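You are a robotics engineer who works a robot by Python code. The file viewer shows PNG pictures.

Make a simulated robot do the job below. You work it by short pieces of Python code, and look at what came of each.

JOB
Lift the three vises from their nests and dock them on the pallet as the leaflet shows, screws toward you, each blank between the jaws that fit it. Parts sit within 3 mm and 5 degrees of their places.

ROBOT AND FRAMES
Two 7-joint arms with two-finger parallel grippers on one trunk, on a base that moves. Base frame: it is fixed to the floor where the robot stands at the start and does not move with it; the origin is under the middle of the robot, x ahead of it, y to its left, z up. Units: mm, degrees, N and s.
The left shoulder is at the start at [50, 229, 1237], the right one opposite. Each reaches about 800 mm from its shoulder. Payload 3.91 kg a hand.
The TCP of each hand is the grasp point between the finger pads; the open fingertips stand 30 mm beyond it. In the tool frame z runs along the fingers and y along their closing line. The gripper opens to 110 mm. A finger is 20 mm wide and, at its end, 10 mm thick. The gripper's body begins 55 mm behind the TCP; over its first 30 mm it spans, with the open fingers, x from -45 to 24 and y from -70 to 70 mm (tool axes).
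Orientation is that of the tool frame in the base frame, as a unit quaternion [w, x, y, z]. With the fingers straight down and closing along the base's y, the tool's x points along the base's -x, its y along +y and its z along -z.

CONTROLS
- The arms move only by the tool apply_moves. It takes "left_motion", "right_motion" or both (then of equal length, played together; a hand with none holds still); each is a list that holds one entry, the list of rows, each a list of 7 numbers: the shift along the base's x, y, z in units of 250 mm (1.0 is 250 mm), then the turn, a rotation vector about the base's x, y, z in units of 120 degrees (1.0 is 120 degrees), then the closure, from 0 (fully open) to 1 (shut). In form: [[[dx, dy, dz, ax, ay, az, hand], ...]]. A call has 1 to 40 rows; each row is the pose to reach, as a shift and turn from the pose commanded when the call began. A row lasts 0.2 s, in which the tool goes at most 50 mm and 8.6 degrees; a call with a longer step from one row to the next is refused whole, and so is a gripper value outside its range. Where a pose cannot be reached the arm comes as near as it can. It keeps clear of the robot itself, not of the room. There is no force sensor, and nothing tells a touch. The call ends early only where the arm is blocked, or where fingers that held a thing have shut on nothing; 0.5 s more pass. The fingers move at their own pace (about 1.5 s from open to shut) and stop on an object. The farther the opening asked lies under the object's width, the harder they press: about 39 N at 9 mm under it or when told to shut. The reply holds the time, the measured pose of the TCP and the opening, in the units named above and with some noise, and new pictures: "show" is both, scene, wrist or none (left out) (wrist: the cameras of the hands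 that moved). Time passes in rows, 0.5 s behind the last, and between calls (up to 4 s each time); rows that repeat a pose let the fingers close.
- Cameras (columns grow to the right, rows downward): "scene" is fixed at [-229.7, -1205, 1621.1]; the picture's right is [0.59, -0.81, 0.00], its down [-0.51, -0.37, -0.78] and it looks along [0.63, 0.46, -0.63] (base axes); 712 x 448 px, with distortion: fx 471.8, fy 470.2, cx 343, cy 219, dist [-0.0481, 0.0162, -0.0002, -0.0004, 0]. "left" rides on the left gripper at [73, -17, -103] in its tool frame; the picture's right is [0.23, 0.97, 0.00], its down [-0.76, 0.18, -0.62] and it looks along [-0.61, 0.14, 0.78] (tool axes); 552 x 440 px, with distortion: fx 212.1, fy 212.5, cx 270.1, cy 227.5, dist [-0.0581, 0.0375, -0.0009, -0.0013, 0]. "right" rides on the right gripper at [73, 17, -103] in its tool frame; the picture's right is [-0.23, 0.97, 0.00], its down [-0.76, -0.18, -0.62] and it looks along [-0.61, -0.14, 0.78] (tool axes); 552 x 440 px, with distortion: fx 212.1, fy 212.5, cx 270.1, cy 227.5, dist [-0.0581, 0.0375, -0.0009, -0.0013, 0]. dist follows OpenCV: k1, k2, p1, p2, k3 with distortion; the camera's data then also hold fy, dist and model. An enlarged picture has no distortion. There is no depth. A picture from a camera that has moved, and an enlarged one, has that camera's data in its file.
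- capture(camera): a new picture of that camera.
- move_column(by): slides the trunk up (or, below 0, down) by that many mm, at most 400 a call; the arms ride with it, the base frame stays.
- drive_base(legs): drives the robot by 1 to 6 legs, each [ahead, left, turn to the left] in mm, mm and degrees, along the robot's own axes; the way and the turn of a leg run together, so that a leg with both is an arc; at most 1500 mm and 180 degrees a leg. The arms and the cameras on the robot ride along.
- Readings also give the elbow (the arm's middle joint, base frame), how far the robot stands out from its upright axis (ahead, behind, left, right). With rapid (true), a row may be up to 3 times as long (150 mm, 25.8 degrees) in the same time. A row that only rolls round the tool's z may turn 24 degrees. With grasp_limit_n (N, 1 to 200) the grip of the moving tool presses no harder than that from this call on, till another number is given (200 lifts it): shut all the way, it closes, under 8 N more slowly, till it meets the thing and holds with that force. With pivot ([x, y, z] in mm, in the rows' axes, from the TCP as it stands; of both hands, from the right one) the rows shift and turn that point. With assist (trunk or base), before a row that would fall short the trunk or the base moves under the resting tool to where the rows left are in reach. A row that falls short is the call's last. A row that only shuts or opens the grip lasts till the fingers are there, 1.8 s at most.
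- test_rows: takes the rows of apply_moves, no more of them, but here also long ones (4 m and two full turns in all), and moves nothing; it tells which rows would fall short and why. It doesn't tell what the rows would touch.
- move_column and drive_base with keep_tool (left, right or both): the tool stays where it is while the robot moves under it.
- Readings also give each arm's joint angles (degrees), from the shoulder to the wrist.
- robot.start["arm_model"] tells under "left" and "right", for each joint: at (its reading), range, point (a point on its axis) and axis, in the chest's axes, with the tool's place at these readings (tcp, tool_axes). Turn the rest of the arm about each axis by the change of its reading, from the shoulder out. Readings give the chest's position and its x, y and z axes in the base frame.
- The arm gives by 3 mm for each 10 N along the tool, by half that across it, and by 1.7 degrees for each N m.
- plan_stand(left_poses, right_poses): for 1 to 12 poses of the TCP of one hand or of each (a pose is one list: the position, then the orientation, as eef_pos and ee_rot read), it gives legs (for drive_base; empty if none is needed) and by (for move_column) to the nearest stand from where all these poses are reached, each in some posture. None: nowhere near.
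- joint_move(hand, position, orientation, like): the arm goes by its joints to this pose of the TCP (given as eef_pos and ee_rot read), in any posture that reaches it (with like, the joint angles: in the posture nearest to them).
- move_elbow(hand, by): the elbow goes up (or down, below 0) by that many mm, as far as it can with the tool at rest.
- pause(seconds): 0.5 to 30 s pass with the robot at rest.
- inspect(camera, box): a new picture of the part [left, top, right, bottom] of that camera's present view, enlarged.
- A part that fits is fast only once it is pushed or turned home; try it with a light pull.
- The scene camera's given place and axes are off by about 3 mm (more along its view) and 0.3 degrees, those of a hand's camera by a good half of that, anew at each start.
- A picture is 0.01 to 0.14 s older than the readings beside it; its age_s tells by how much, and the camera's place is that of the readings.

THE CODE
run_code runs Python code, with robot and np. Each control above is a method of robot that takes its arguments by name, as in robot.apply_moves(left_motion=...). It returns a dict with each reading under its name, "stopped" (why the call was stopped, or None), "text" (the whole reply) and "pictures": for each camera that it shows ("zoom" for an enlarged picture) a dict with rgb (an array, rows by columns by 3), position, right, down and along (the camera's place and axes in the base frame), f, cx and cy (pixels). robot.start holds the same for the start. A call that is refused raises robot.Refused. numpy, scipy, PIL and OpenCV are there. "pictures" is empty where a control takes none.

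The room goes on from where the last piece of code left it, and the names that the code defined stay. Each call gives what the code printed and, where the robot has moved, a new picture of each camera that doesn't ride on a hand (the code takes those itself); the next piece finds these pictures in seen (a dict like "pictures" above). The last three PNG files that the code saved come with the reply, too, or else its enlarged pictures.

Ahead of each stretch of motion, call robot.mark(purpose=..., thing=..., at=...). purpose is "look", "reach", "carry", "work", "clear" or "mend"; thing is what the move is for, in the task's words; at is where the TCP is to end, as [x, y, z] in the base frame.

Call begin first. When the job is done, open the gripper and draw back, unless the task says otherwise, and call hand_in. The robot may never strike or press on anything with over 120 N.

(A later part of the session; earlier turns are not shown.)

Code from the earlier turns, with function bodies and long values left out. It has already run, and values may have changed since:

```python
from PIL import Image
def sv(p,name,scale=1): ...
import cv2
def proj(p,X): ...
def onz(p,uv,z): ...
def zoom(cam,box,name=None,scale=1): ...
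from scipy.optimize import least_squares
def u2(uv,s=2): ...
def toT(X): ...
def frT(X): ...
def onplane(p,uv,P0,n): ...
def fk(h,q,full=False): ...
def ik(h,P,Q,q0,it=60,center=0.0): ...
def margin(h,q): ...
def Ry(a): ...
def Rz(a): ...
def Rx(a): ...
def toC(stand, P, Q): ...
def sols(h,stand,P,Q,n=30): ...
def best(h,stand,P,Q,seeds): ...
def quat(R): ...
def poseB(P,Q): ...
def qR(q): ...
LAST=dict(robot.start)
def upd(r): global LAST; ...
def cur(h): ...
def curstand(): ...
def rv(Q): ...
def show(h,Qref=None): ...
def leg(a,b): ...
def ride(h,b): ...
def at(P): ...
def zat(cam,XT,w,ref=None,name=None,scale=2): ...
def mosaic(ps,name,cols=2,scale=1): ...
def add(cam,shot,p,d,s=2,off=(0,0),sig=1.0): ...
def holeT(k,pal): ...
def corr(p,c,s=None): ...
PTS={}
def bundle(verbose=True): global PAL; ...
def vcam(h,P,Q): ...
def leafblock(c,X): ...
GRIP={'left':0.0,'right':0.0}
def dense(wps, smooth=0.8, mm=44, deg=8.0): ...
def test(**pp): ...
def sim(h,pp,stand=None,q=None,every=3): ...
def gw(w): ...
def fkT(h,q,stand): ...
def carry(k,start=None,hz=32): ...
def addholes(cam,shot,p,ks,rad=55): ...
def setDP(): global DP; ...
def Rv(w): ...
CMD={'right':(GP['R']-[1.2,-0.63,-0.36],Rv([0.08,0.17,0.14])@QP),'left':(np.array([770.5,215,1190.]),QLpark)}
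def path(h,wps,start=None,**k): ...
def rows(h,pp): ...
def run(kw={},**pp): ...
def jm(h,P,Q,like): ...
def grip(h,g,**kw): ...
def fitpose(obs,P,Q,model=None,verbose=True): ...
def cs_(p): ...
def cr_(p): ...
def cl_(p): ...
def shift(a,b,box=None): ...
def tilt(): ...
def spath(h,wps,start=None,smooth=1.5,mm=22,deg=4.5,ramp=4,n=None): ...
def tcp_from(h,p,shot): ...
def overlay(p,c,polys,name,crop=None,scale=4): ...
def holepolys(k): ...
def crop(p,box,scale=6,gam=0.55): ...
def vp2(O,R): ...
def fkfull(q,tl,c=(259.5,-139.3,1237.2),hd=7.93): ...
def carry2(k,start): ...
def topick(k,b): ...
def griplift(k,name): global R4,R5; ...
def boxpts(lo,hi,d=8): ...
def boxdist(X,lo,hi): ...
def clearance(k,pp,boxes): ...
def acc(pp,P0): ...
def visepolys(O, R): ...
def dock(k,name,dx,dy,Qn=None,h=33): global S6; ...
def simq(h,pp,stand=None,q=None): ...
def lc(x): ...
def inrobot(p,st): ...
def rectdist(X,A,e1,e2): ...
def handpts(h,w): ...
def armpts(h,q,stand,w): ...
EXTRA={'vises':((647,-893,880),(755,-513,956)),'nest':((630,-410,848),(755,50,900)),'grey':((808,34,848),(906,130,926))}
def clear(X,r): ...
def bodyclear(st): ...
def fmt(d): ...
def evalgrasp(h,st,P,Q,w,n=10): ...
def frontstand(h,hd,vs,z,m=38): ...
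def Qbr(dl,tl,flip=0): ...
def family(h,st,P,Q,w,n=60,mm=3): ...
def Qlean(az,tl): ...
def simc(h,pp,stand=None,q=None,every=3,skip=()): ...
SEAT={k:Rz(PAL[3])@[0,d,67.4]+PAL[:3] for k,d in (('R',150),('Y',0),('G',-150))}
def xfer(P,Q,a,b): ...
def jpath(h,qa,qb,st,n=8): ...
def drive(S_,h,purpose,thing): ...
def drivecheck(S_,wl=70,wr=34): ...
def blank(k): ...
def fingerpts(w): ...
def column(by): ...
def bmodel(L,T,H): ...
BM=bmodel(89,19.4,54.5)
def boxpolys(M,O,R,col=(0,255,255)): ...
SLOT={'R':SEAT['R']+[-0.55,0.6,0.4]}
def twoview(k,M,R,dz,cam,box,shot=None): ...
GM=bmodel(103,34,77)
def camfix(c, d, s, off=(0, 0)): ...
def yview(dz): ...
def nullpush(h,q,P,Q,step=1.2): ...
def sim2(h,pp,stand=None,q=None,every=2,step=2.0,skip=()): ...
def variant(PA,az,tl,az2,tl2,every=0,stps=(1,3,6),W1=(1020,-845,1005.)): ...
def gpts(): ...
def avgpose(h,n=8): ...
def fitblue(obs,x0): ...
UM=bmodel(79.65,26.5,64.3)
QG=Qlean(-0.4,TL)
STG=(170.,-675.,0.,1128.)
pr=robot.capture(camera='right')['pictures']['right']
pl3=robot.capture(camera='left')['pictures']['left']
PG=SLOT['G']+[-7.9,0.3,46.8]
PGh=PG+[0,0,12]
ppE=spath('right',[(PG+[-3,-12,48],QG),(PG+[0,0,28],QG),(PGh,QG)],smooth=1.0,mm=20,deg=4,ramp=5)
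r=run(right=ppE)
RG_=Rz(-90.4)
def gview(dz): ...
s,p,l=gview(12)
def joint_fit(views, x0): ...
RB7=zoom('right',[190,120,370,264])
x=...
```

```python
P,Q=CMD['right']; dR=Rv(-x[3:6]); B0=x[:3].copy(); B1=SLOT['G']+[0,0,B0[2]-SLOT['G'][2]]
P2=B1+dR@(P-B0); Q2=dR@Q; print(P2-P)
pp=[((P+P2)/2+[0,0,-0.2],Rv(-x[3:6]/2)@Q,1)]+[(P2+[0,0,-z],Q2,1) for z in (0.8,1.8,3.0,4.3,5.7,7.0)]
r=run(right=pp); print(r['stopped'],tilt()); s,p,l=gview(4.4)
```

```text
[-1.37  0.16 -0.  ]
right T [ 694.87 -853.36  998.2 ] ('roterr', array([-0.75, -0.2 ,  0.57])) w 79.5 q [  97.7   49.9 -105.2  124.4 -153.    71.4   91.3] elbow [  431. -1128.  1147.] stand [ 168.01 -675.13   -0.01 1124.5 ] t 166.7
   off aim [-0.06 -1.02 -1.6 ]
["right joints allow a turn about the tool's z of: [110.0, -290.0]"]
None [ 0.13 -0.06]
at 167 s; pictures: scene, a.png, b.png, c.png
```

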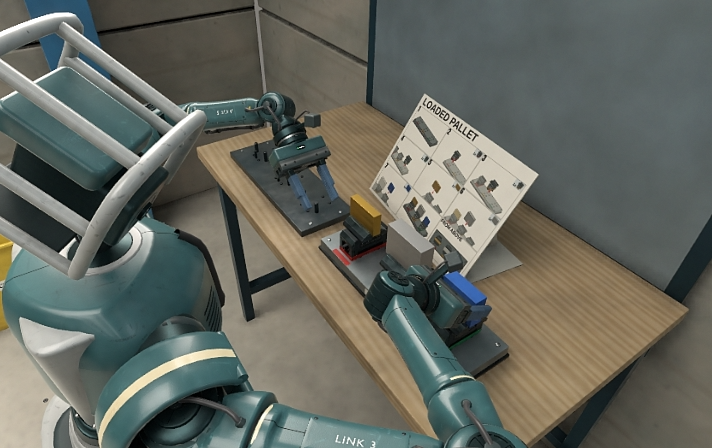

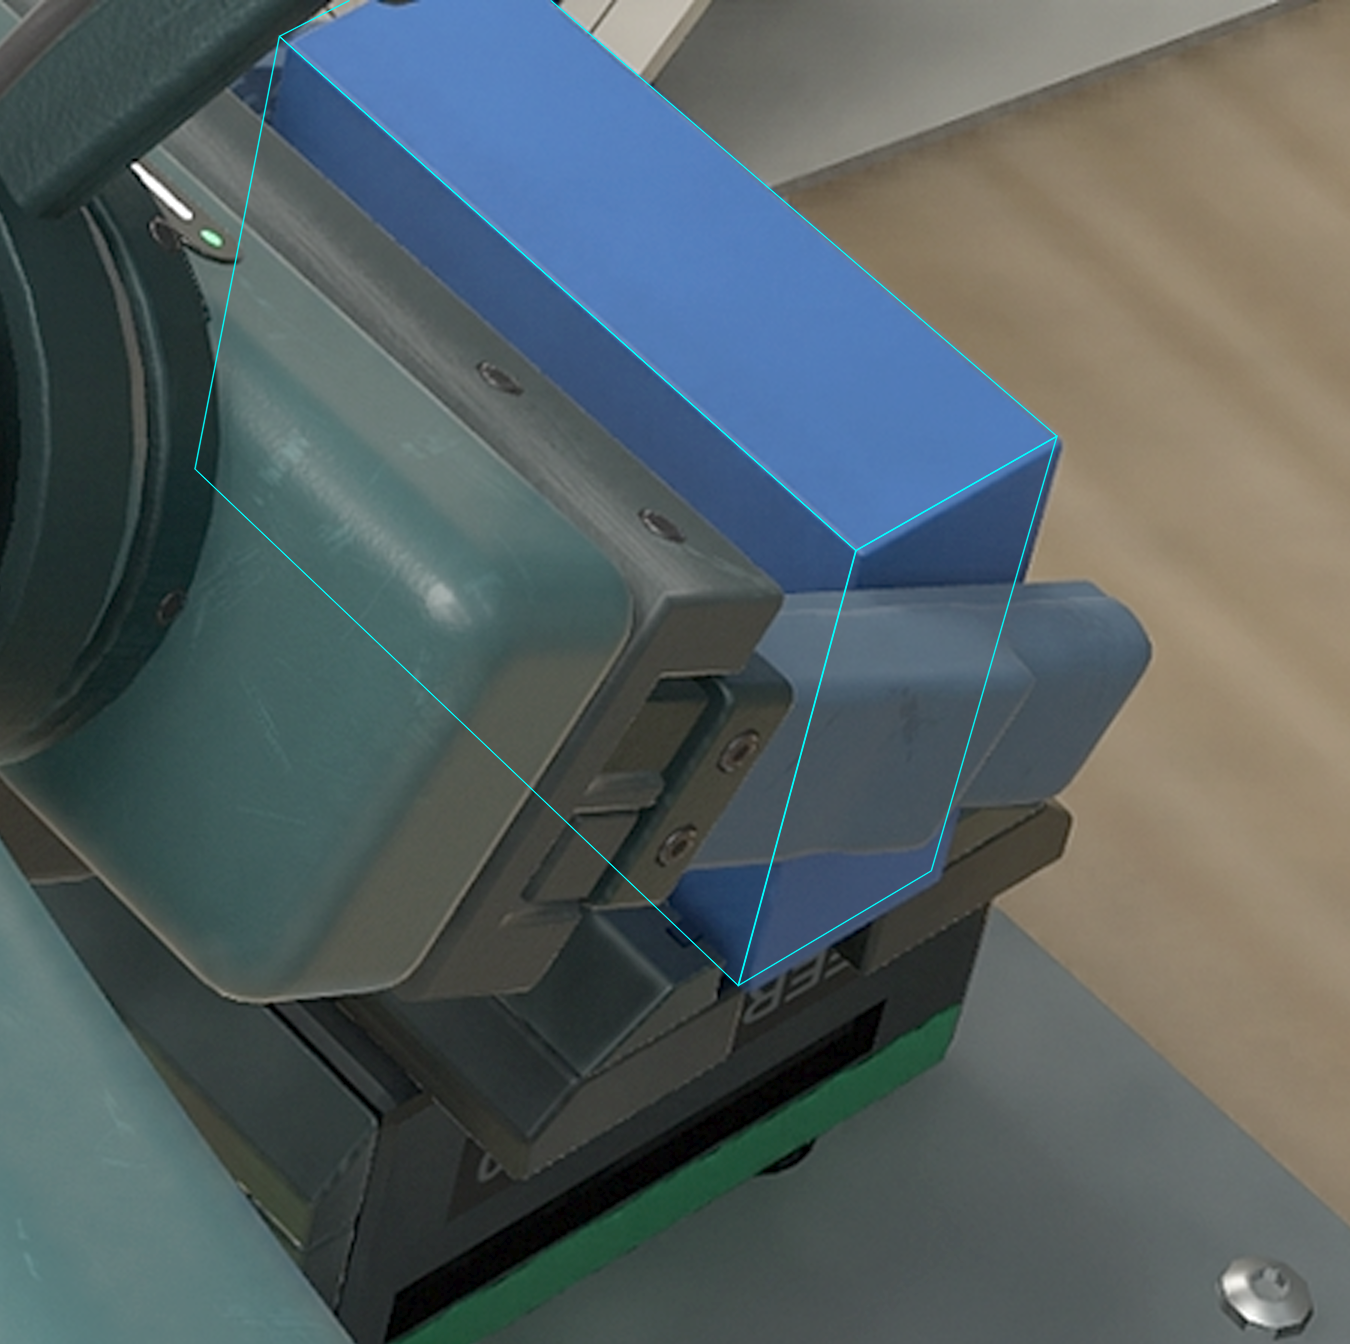

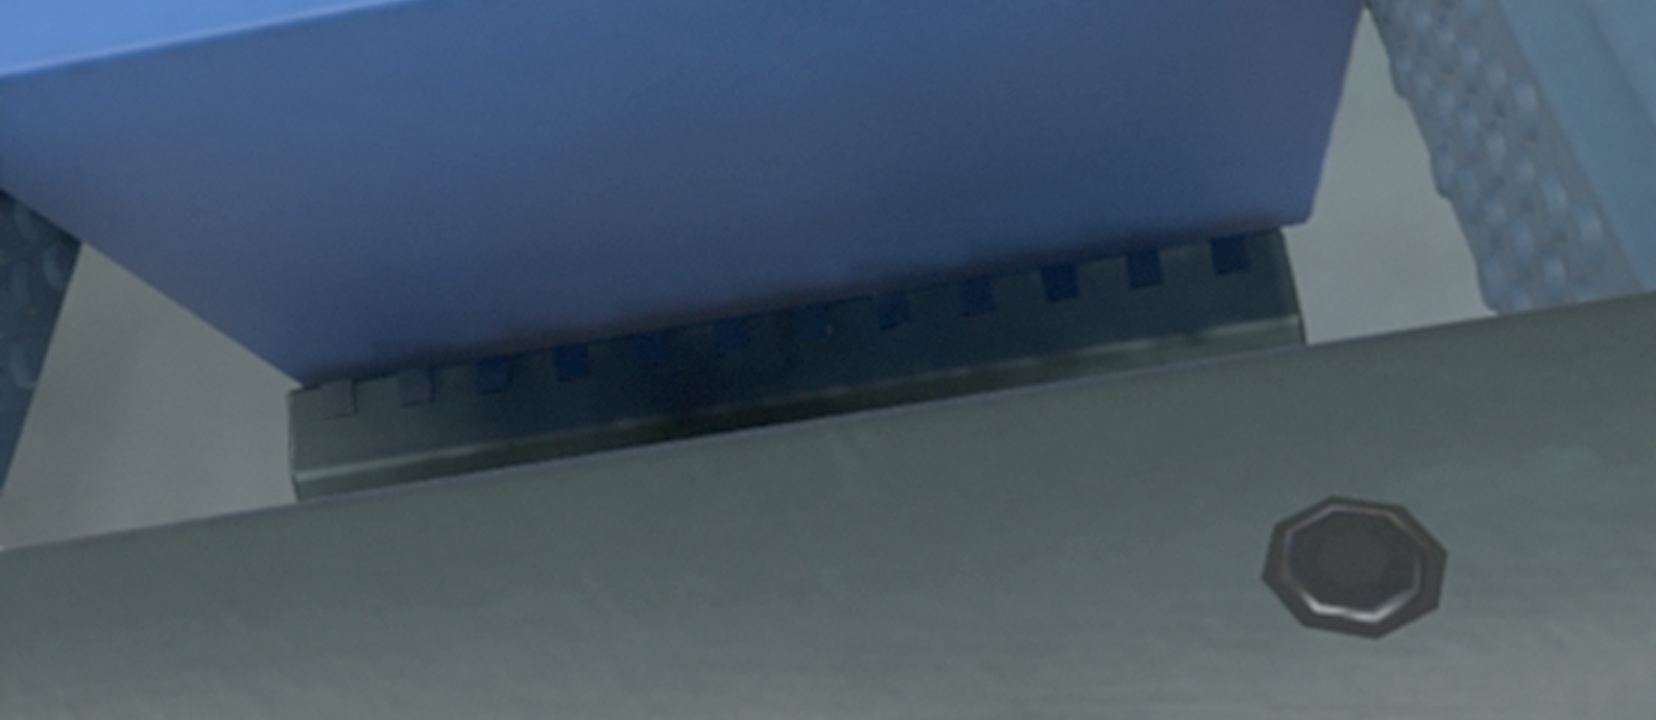

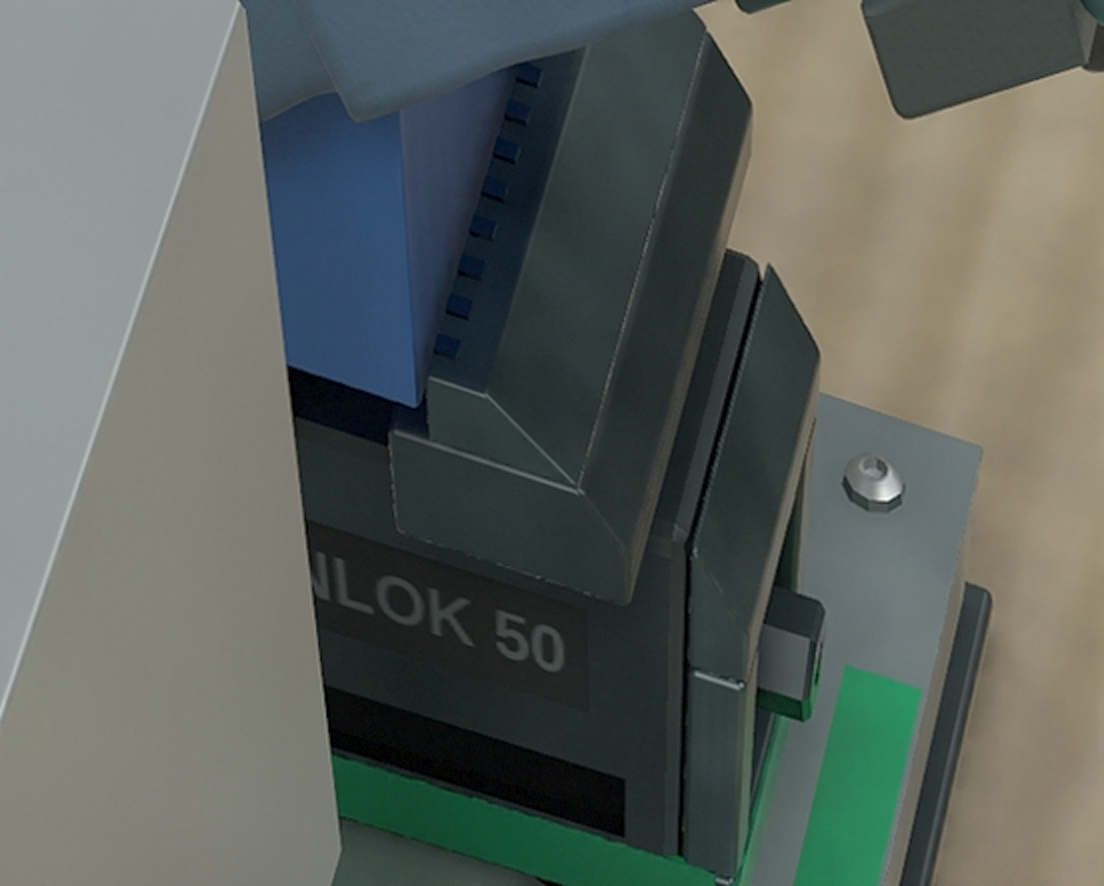

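```python
P,Q=CMD['right']
pp=[(P+[0,v,-d],Q,1) for v,d in ((0.7,0.8),(1.0,2.0),(1.0,3.4),(1.0,4.8),(1.0,6.0))]
r=run(right=pp); print(r['stopped'],tilt()); s,p,l=gview(0)
```

```text
right T [ 697.01 -851.68  996.3 ] ('roterr', array([-0.71, -0.25,  0.05])) w 79.5 q [  96.9   49.4 -105.2  124.3 -154.1   72.    92.2] elbow [  433. -1128.  1146.] stand [ 167.65 -675.06   -0.01 1124.6 ] t 167.8
   off aim [ 2.08 -0.34  2.5 ]
["right joints allow a turn about the tool's z of: [110.0, -290.0]"]
None [-0.35  0.08]
at 168 s; pictures: scene, a.png, b.png, c.png
```

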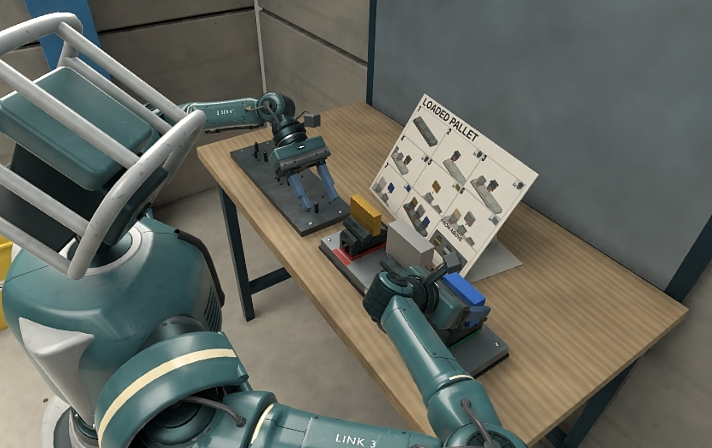

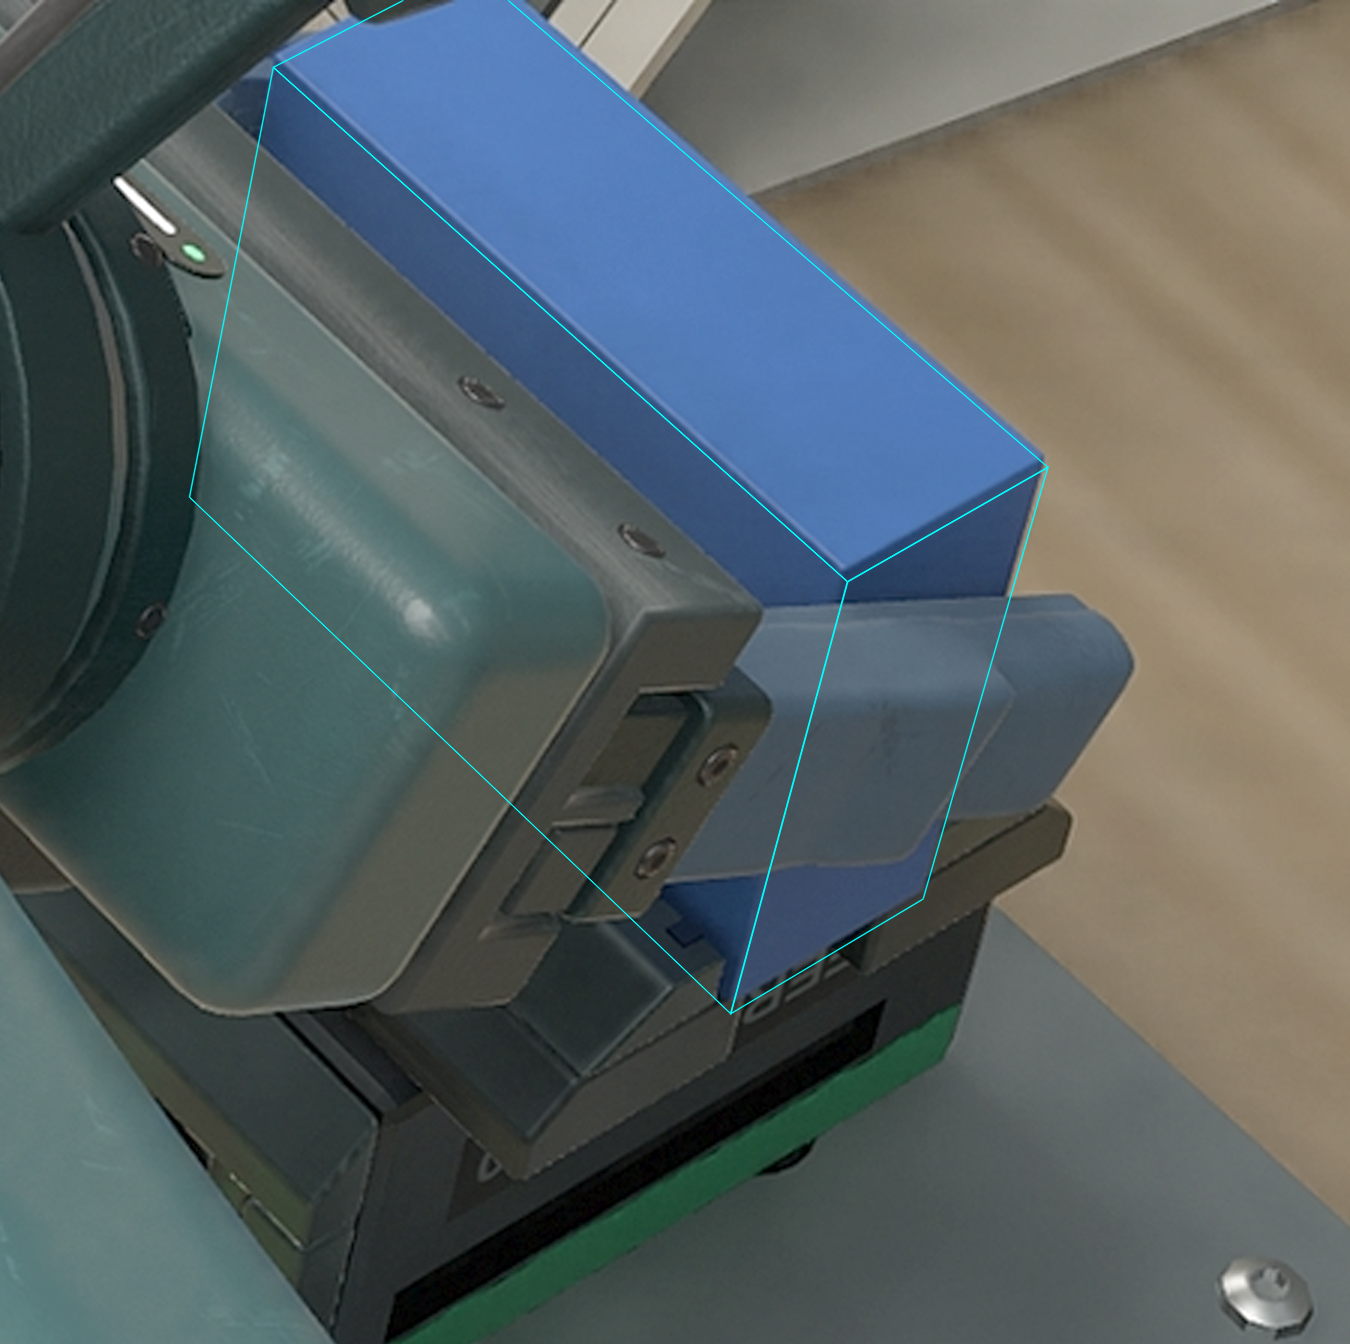

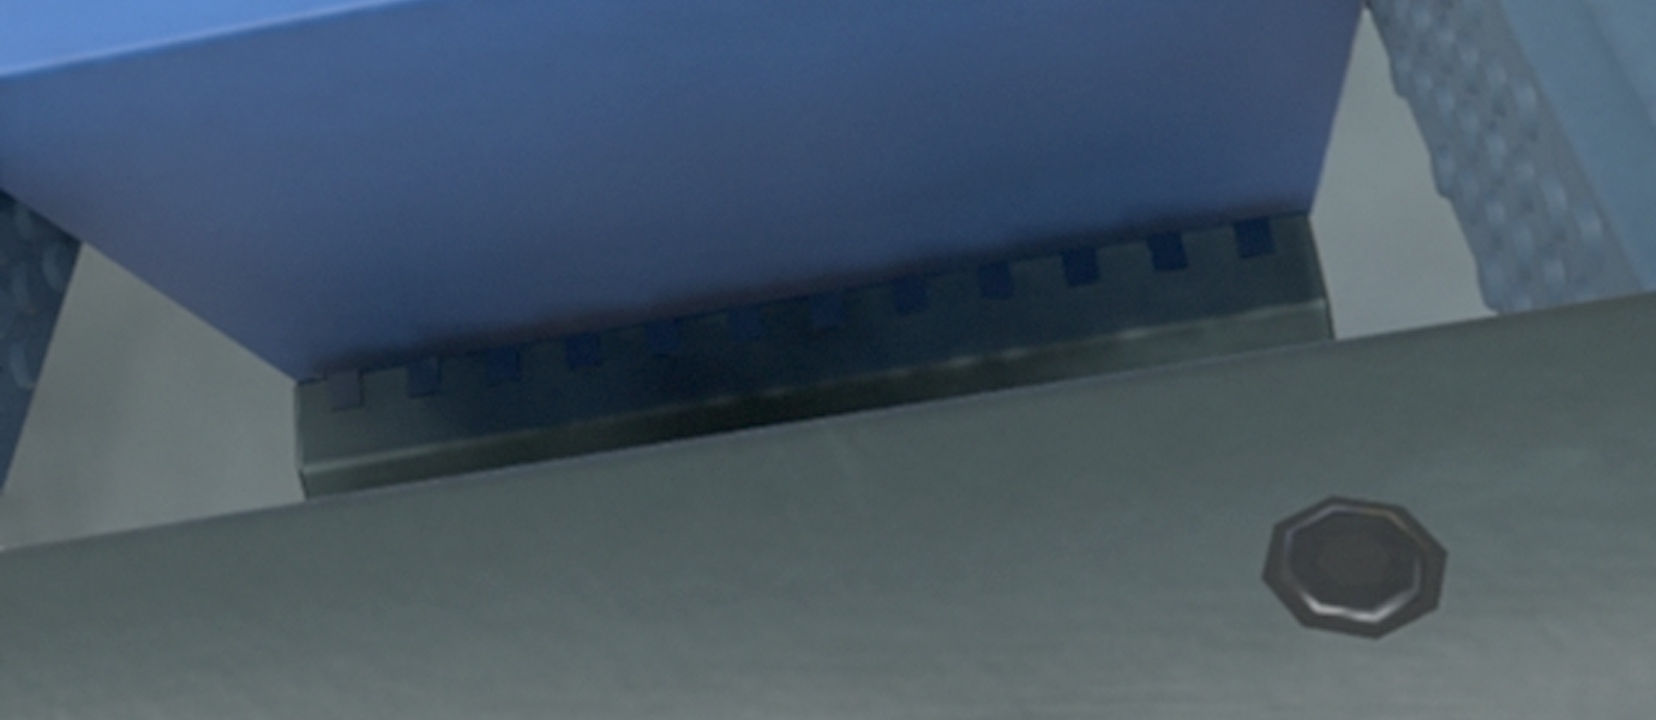

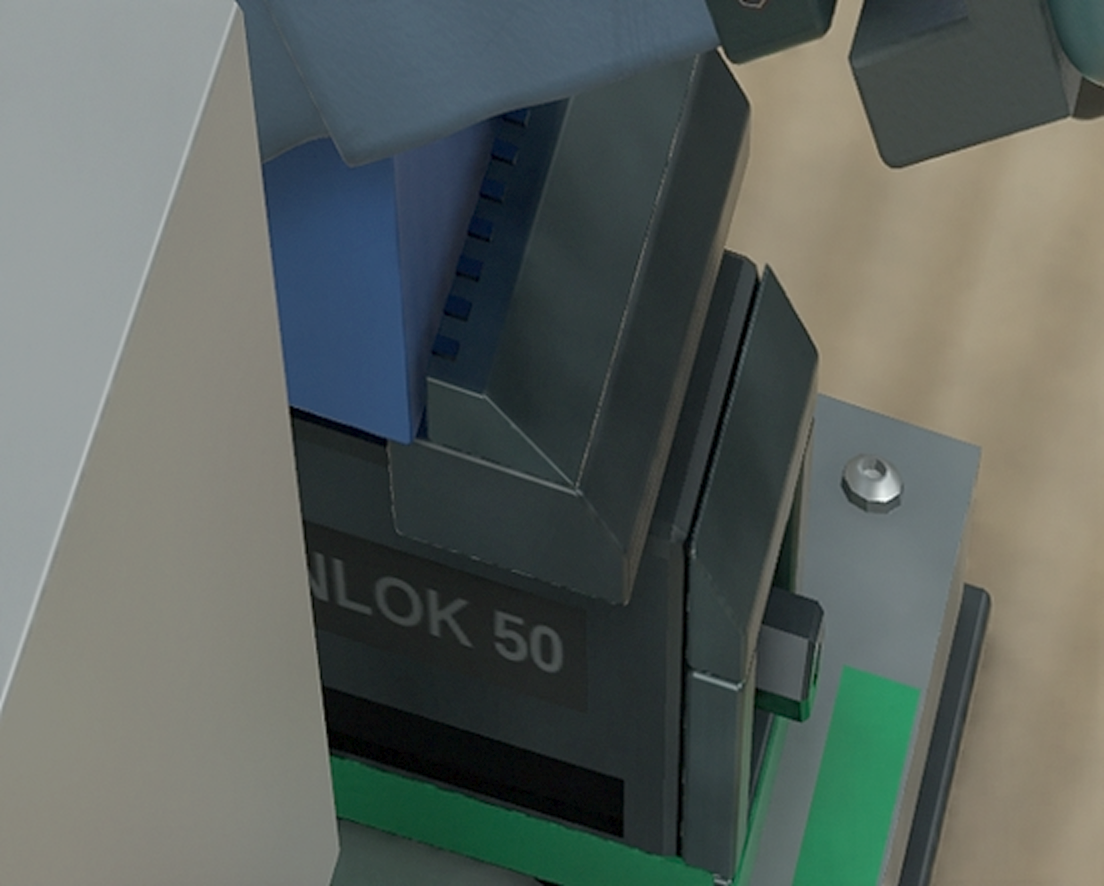

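```python
EXTRA['blue_']=((690,-893,948),(718,-812,1013))
P,Q=CMD['right']; gs=GRIP['right']; GRIP['right']=0.0
ppF=spath('right',[(P+[-22,0,22],Q,0.0),(P+[-95,0,105],Q,0.0)],mm=26,ramp=2)
sim2('right',ppF,every=1,step=2,skip=('blue',)); GRIP['right']=gs
Pl,Ql=CMD['left']; ppG=spath('left',[(Pl+[-45,10,15],Ql,0.0)],n=len(ppF),ramp=2)
sim2('left',ppG,every=3,step=2,skip=('blue',)); test(right=ppF,left=ppG)
```

```text
0 [ 691. -851.  998.] [  98.   50. -106.  126. -153.   72.   93.] m 11 e 0.0 elb [  430. -1129.  1151.] {'vises': 19, 'grey': 26, 'blue_': 13}
1 [ 677. -851. 1013.] [ 102.   51. -107.  129. -151.   74.   94.] m 13 e 0.0 elb [  425. -1133.  1161.] {'vises': 34, 'grey': 27, 'blue_': 13}
2 [ 662. -851. 1029.] [ 105.   52. -107.  132. -148.   76.   94.] m 12 e 0.0 elb [  419. -1136.  1173.] {'vises': 50, 'grey': 32, 'blue_': 16}
3 [ 647. -851. 1046.] [ 109.   53. -107.  135. -144.   78.   94.] m 9 e 0.0 elb [  412. -1139.  1185.] {'grey': 36, 'blue_': 28}
4 [ 632. -851. 1062.] [ 113.   53. -106.  138. -140.   79.   94.] m 6 e 0.0 elb [  405. -1141.  1197.] {'grey': 47, 'blue_': 47}
5 [ 617. -851. 1079.] [ 117.   54. -106.  140. -136.   81.   94.] m 4 e 0.0 elb [  397. -1143.  1209.] {}
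6 [ 604. -851. 1094.] [ 120.   54. -105.  142. -132.   82.   94.] m 2 e 0.0 elb [  389. -1145.  1220.] {}
7 [ 600. -851. 1099.] [ 123.   54. -106.  142. -130.   82.   95.] m 2 e 0.0 elb [  386. -1145.  1226.] {}
min {'vises': 19, 'grey': 26, 'blue_': 13} [ 123.   54. -106.  142. -130.   82.   95.]
0 [ 588. -537. 1077.] [ 89.  62. -74. 111. -53.  65. -43.] m 33 e 0.0 elb [ 382. -182. 1126.] {}
3 [ 568. -532. 1084.] [ 89.  65. -74. 115. -52.  65. -42.] m 29 e 0.0 elb [ 367. -174. 1128.] {}
6 [ 547. -528. 1091.] [ 90.  68. -73. 119. -51.  65. -40.] m 25 e 0.0 elb [ 352. -166. 1131.] {}
7 [ 545. -527. 1092.] [ 90.  68. -72. 119. -50.  65. -40.] m 25 e 0.0 elb [ 350. -165. 1131.] {}
min {'vises': 97, 'brass': 79, 'grey': 111} [ 90.  68. -72. 119. -50.  65. -40.]
every row is in reach
at 168 s; pictures: scene
```

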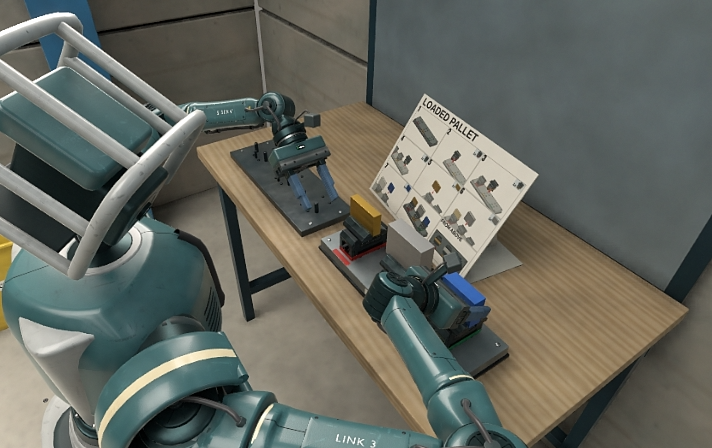

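```python
SRfin=zat('scene',SEAT['R']+[0,0,-5],130)
GRIP['right']=0.0
ppF=spath('right',[(P+[-16,0,26],Q,0.0),(P+[-55,0,140],Q,0.0)],mm=26,ramp=2); GRIP['right']=gs
qF=sim2('right',ppF,every=0,step=2,skip=('blue',))
ppG=spath('left',[(Pl+[-45,10,15],Ql,0.0)],n=len(ppF),ramp=2)
assert margin('right',qF)>6
robot.mark(purpose='clear',thing='blue blank',at=at(ppF[-1][0]))
r=grip('right',0.0); r=run(right=ppF,left=ppG); print(r['stopped'],tilt())
pr=robot.capture(camera='right')['pictures']['right']; sv(pr,'a.png',2)
pl=robot.capture(camera='left')['pictures']['left']; sv(pl,'b.png',2)
sv(SRfin,'c.png',2)
```

```text
min {'vises': 21, 'grey': 26, 'blue_': 13} [ 124.   52. -103.  132. -125.   78.   87.]
right T [ 696.73 -850.4   993.4 ] ('roterr', array([-0.39, -0.03,  0.13])) w 109.5 q [  96.8   49.5 -105.1  124.2 -153.8   71.7   92.3] elbow [  433. -1128.  1146.] stand [ 167.91 -675.17   -0.01 1124.5 ] t 168.6
   off aim [ 1.8   0.94 -0.4 ]
["right joints allow a turn about the tool's z of: [110.0, -290.0]"]
right T [ 641.93 -853.86 1134.1 ] ('roterr', array([-0.39, -0.03,  0.13])) w 109.5 q [ 114.6   53.   -93.6  132.  -127.7   82.1   83.2] elbow [  404. -1138.  1213.] stand [ 167.4  -675.79   -0.01 1127.4 ] t 171.3
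   off aim [ 2.01 -2.52  0.3 ]
left T [ 546.87 -527.24 1091.2 ] ('roterr', array([-0.29,  0.35,  0.23])) w 109.8 q [ 88.9  68.4 -72.1 119.1 -50.8  64.4 -40.1] elbow [ 348. -165. 1130.] stand [ 167.4  -675.79   -0.01 1127.4 ] t 171.3
   off aim [ 1.63  0.04 -0.39]
["left joints allow a turn about the tool's z of: [140.0, -220.0]", "right joints allow a turn about the tool's z of: [130.0, -280.0]"]
None [0.09 0.04]
at 171 s; pictures: scene, a.png, b.png, c.png
```

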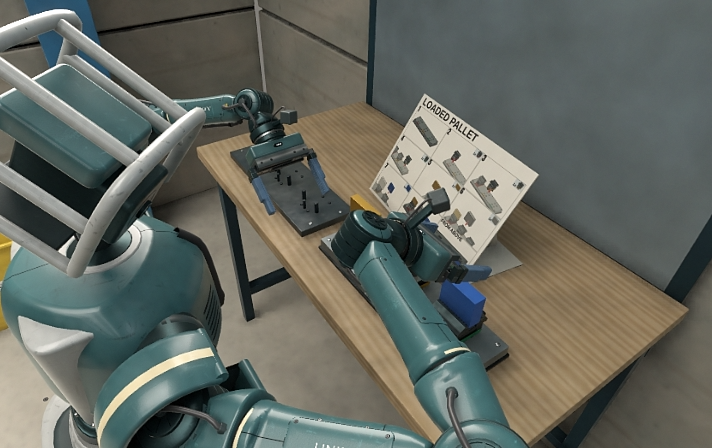

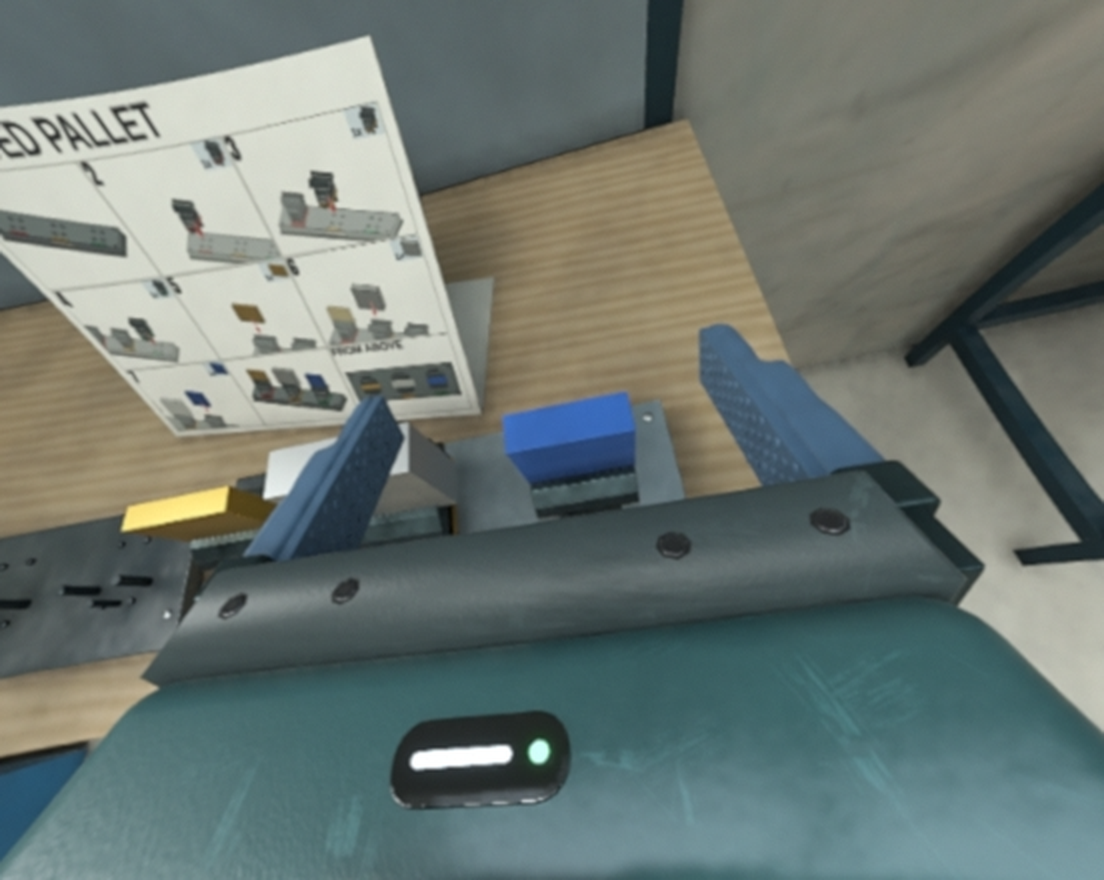

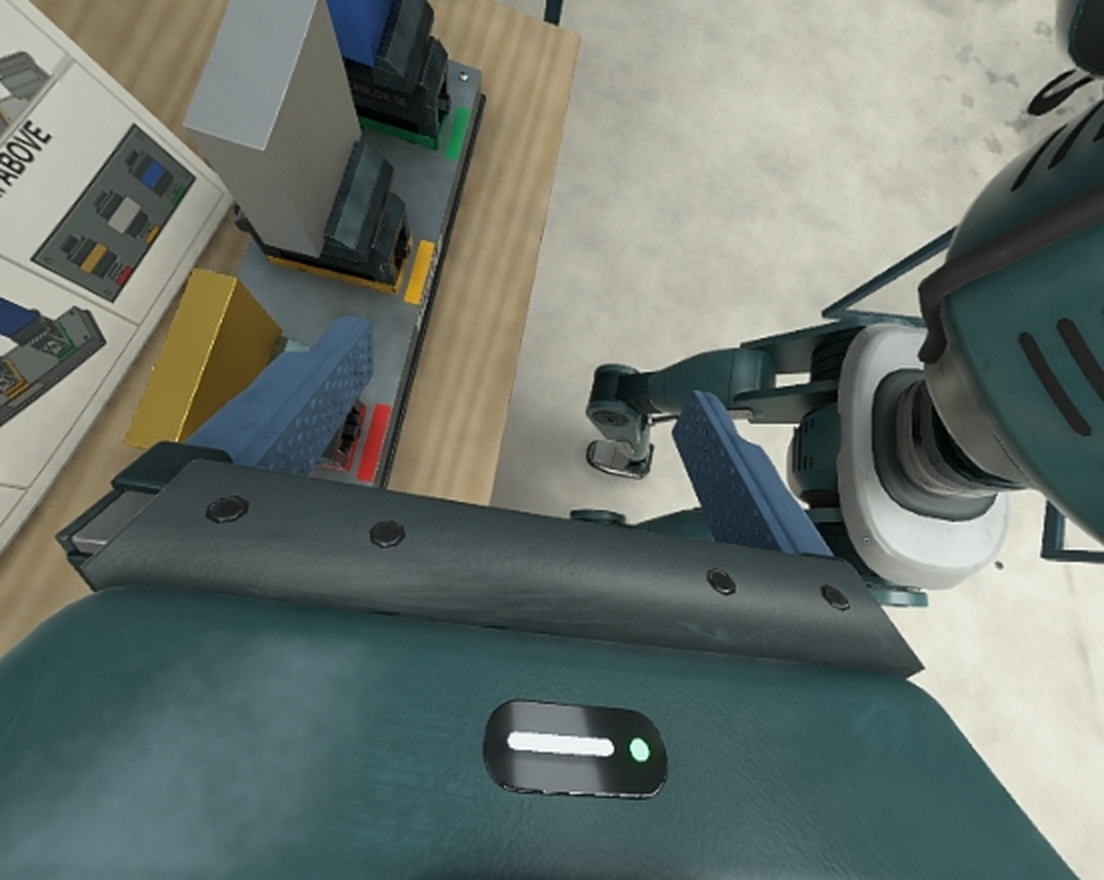

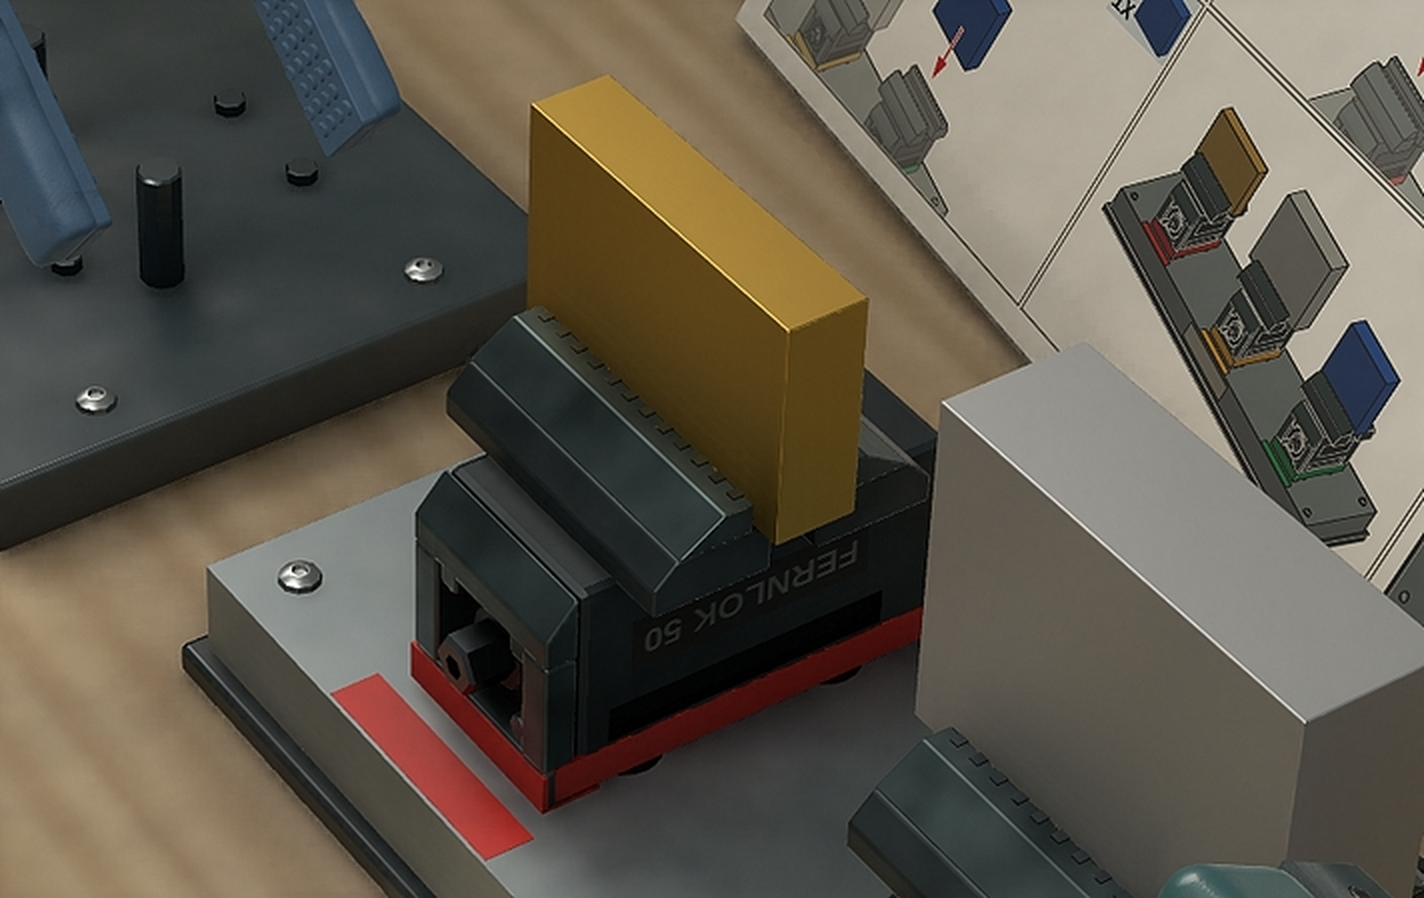

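```python
pol=boxpolys(BM,SEAT['R'],Rz(-90.07))+boxpolys(GM,SEAT['Y'],Rz(-90.07))+boxpolys(UM,SEAT['G'],Rz(-90.07))
s=zat('scene',SEAT['G']+[0,0,15],118); overlay(s,cs_(s),pol[6:],'a.png',(150,0,600,448),2)
l=zoom('left',[30,0,330,240]); overlay(l,cl_(l),pol,'b.png',None,2)
f=zoom('left',[0,55,125,155])
src=np.float32(proj(f,[onz(pl,uv,880).ravel() for uv in ((16,130),(68,62),(98,88),(56.5,151))]))
Hh=cv2.getPerspectiveTransform(src,np.float32([(50,50),(1250,50),(1250,420),(50,420)]))
Image.fromarray(cv2.warpPerspective(np.asarray(f['rgb']),Hh,(1300,470),flags=cv2.INTER_CUBIC)).save('c.png')
x=fitpose([(cs_(SRfin),{'nrt':(532,104),'nlt':(609,74),'frt':(789,332),'flt':(869,298),'frb':(777,545),'flb':(854,511)},2)],SEAT['R'],Rz(-90.07),BM); print(x[:3]-SEAT['R'])
print({h:fmt(clear(*armpts(h,np.array(LAST[h+'_joint angles']),curstand(),110))) for h in CMD})
```

```text
pose [ 704.02 -552.93  949.07    0.09   -0.03    0.3 ] rms 0.14288806618965103
[-0.36 -0.21  1.16]
{'right': {'grey': 94, 'blue_': 102}, 'left': {'vises': 113, 'brass': 98}}
at 171 s; pictures: a.png, b.png, c.png
```

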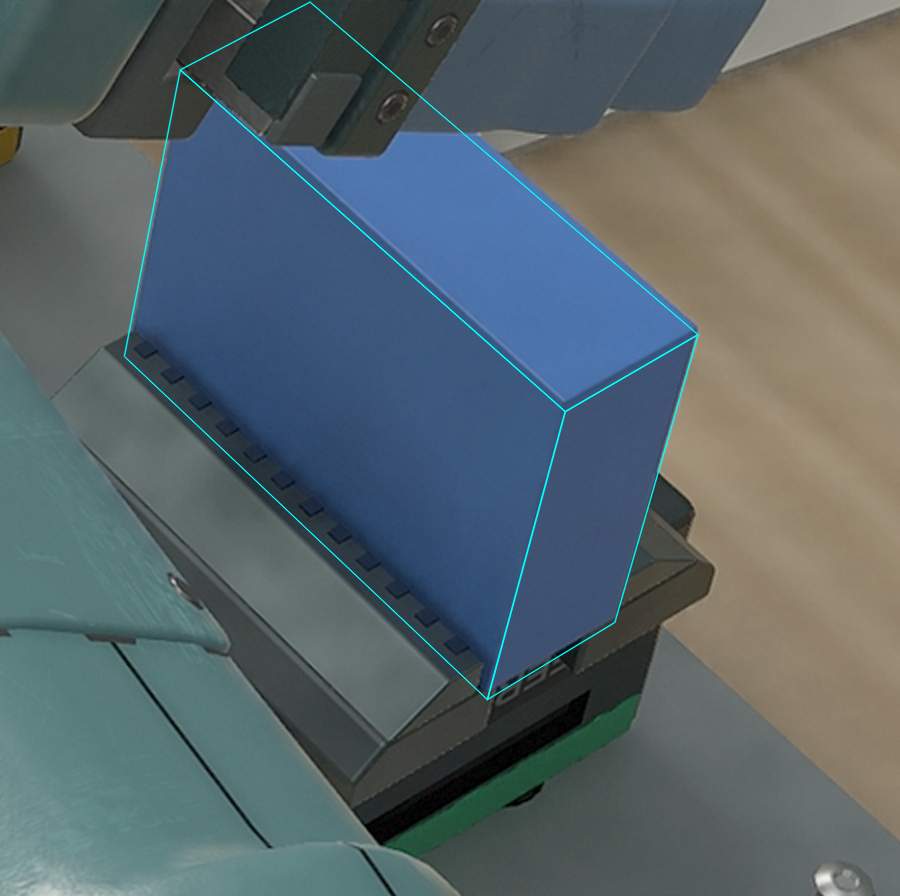

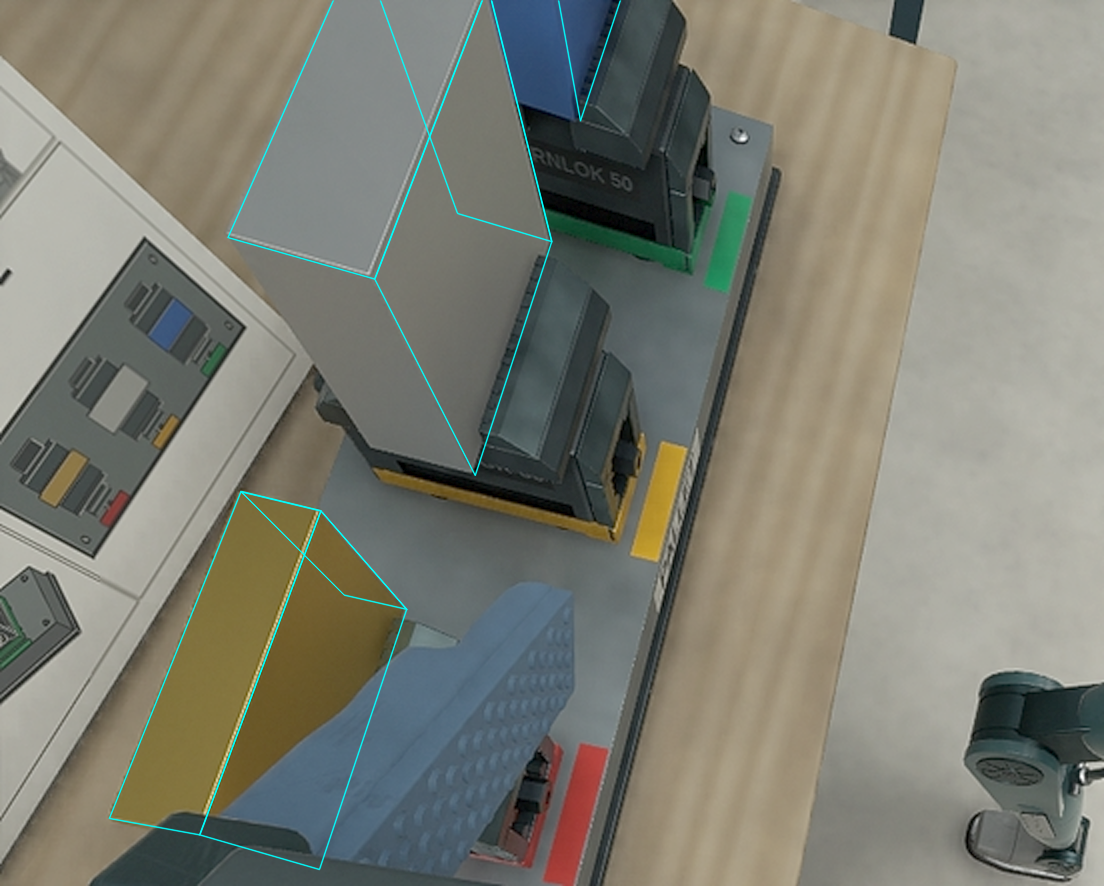

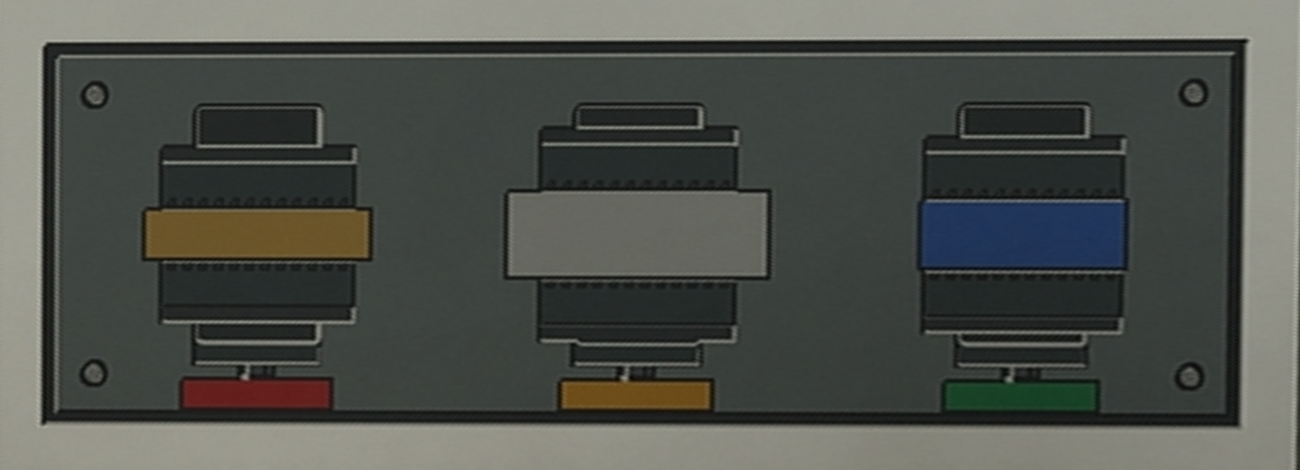

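Request:
hand_in()

```text
Handed in.
```

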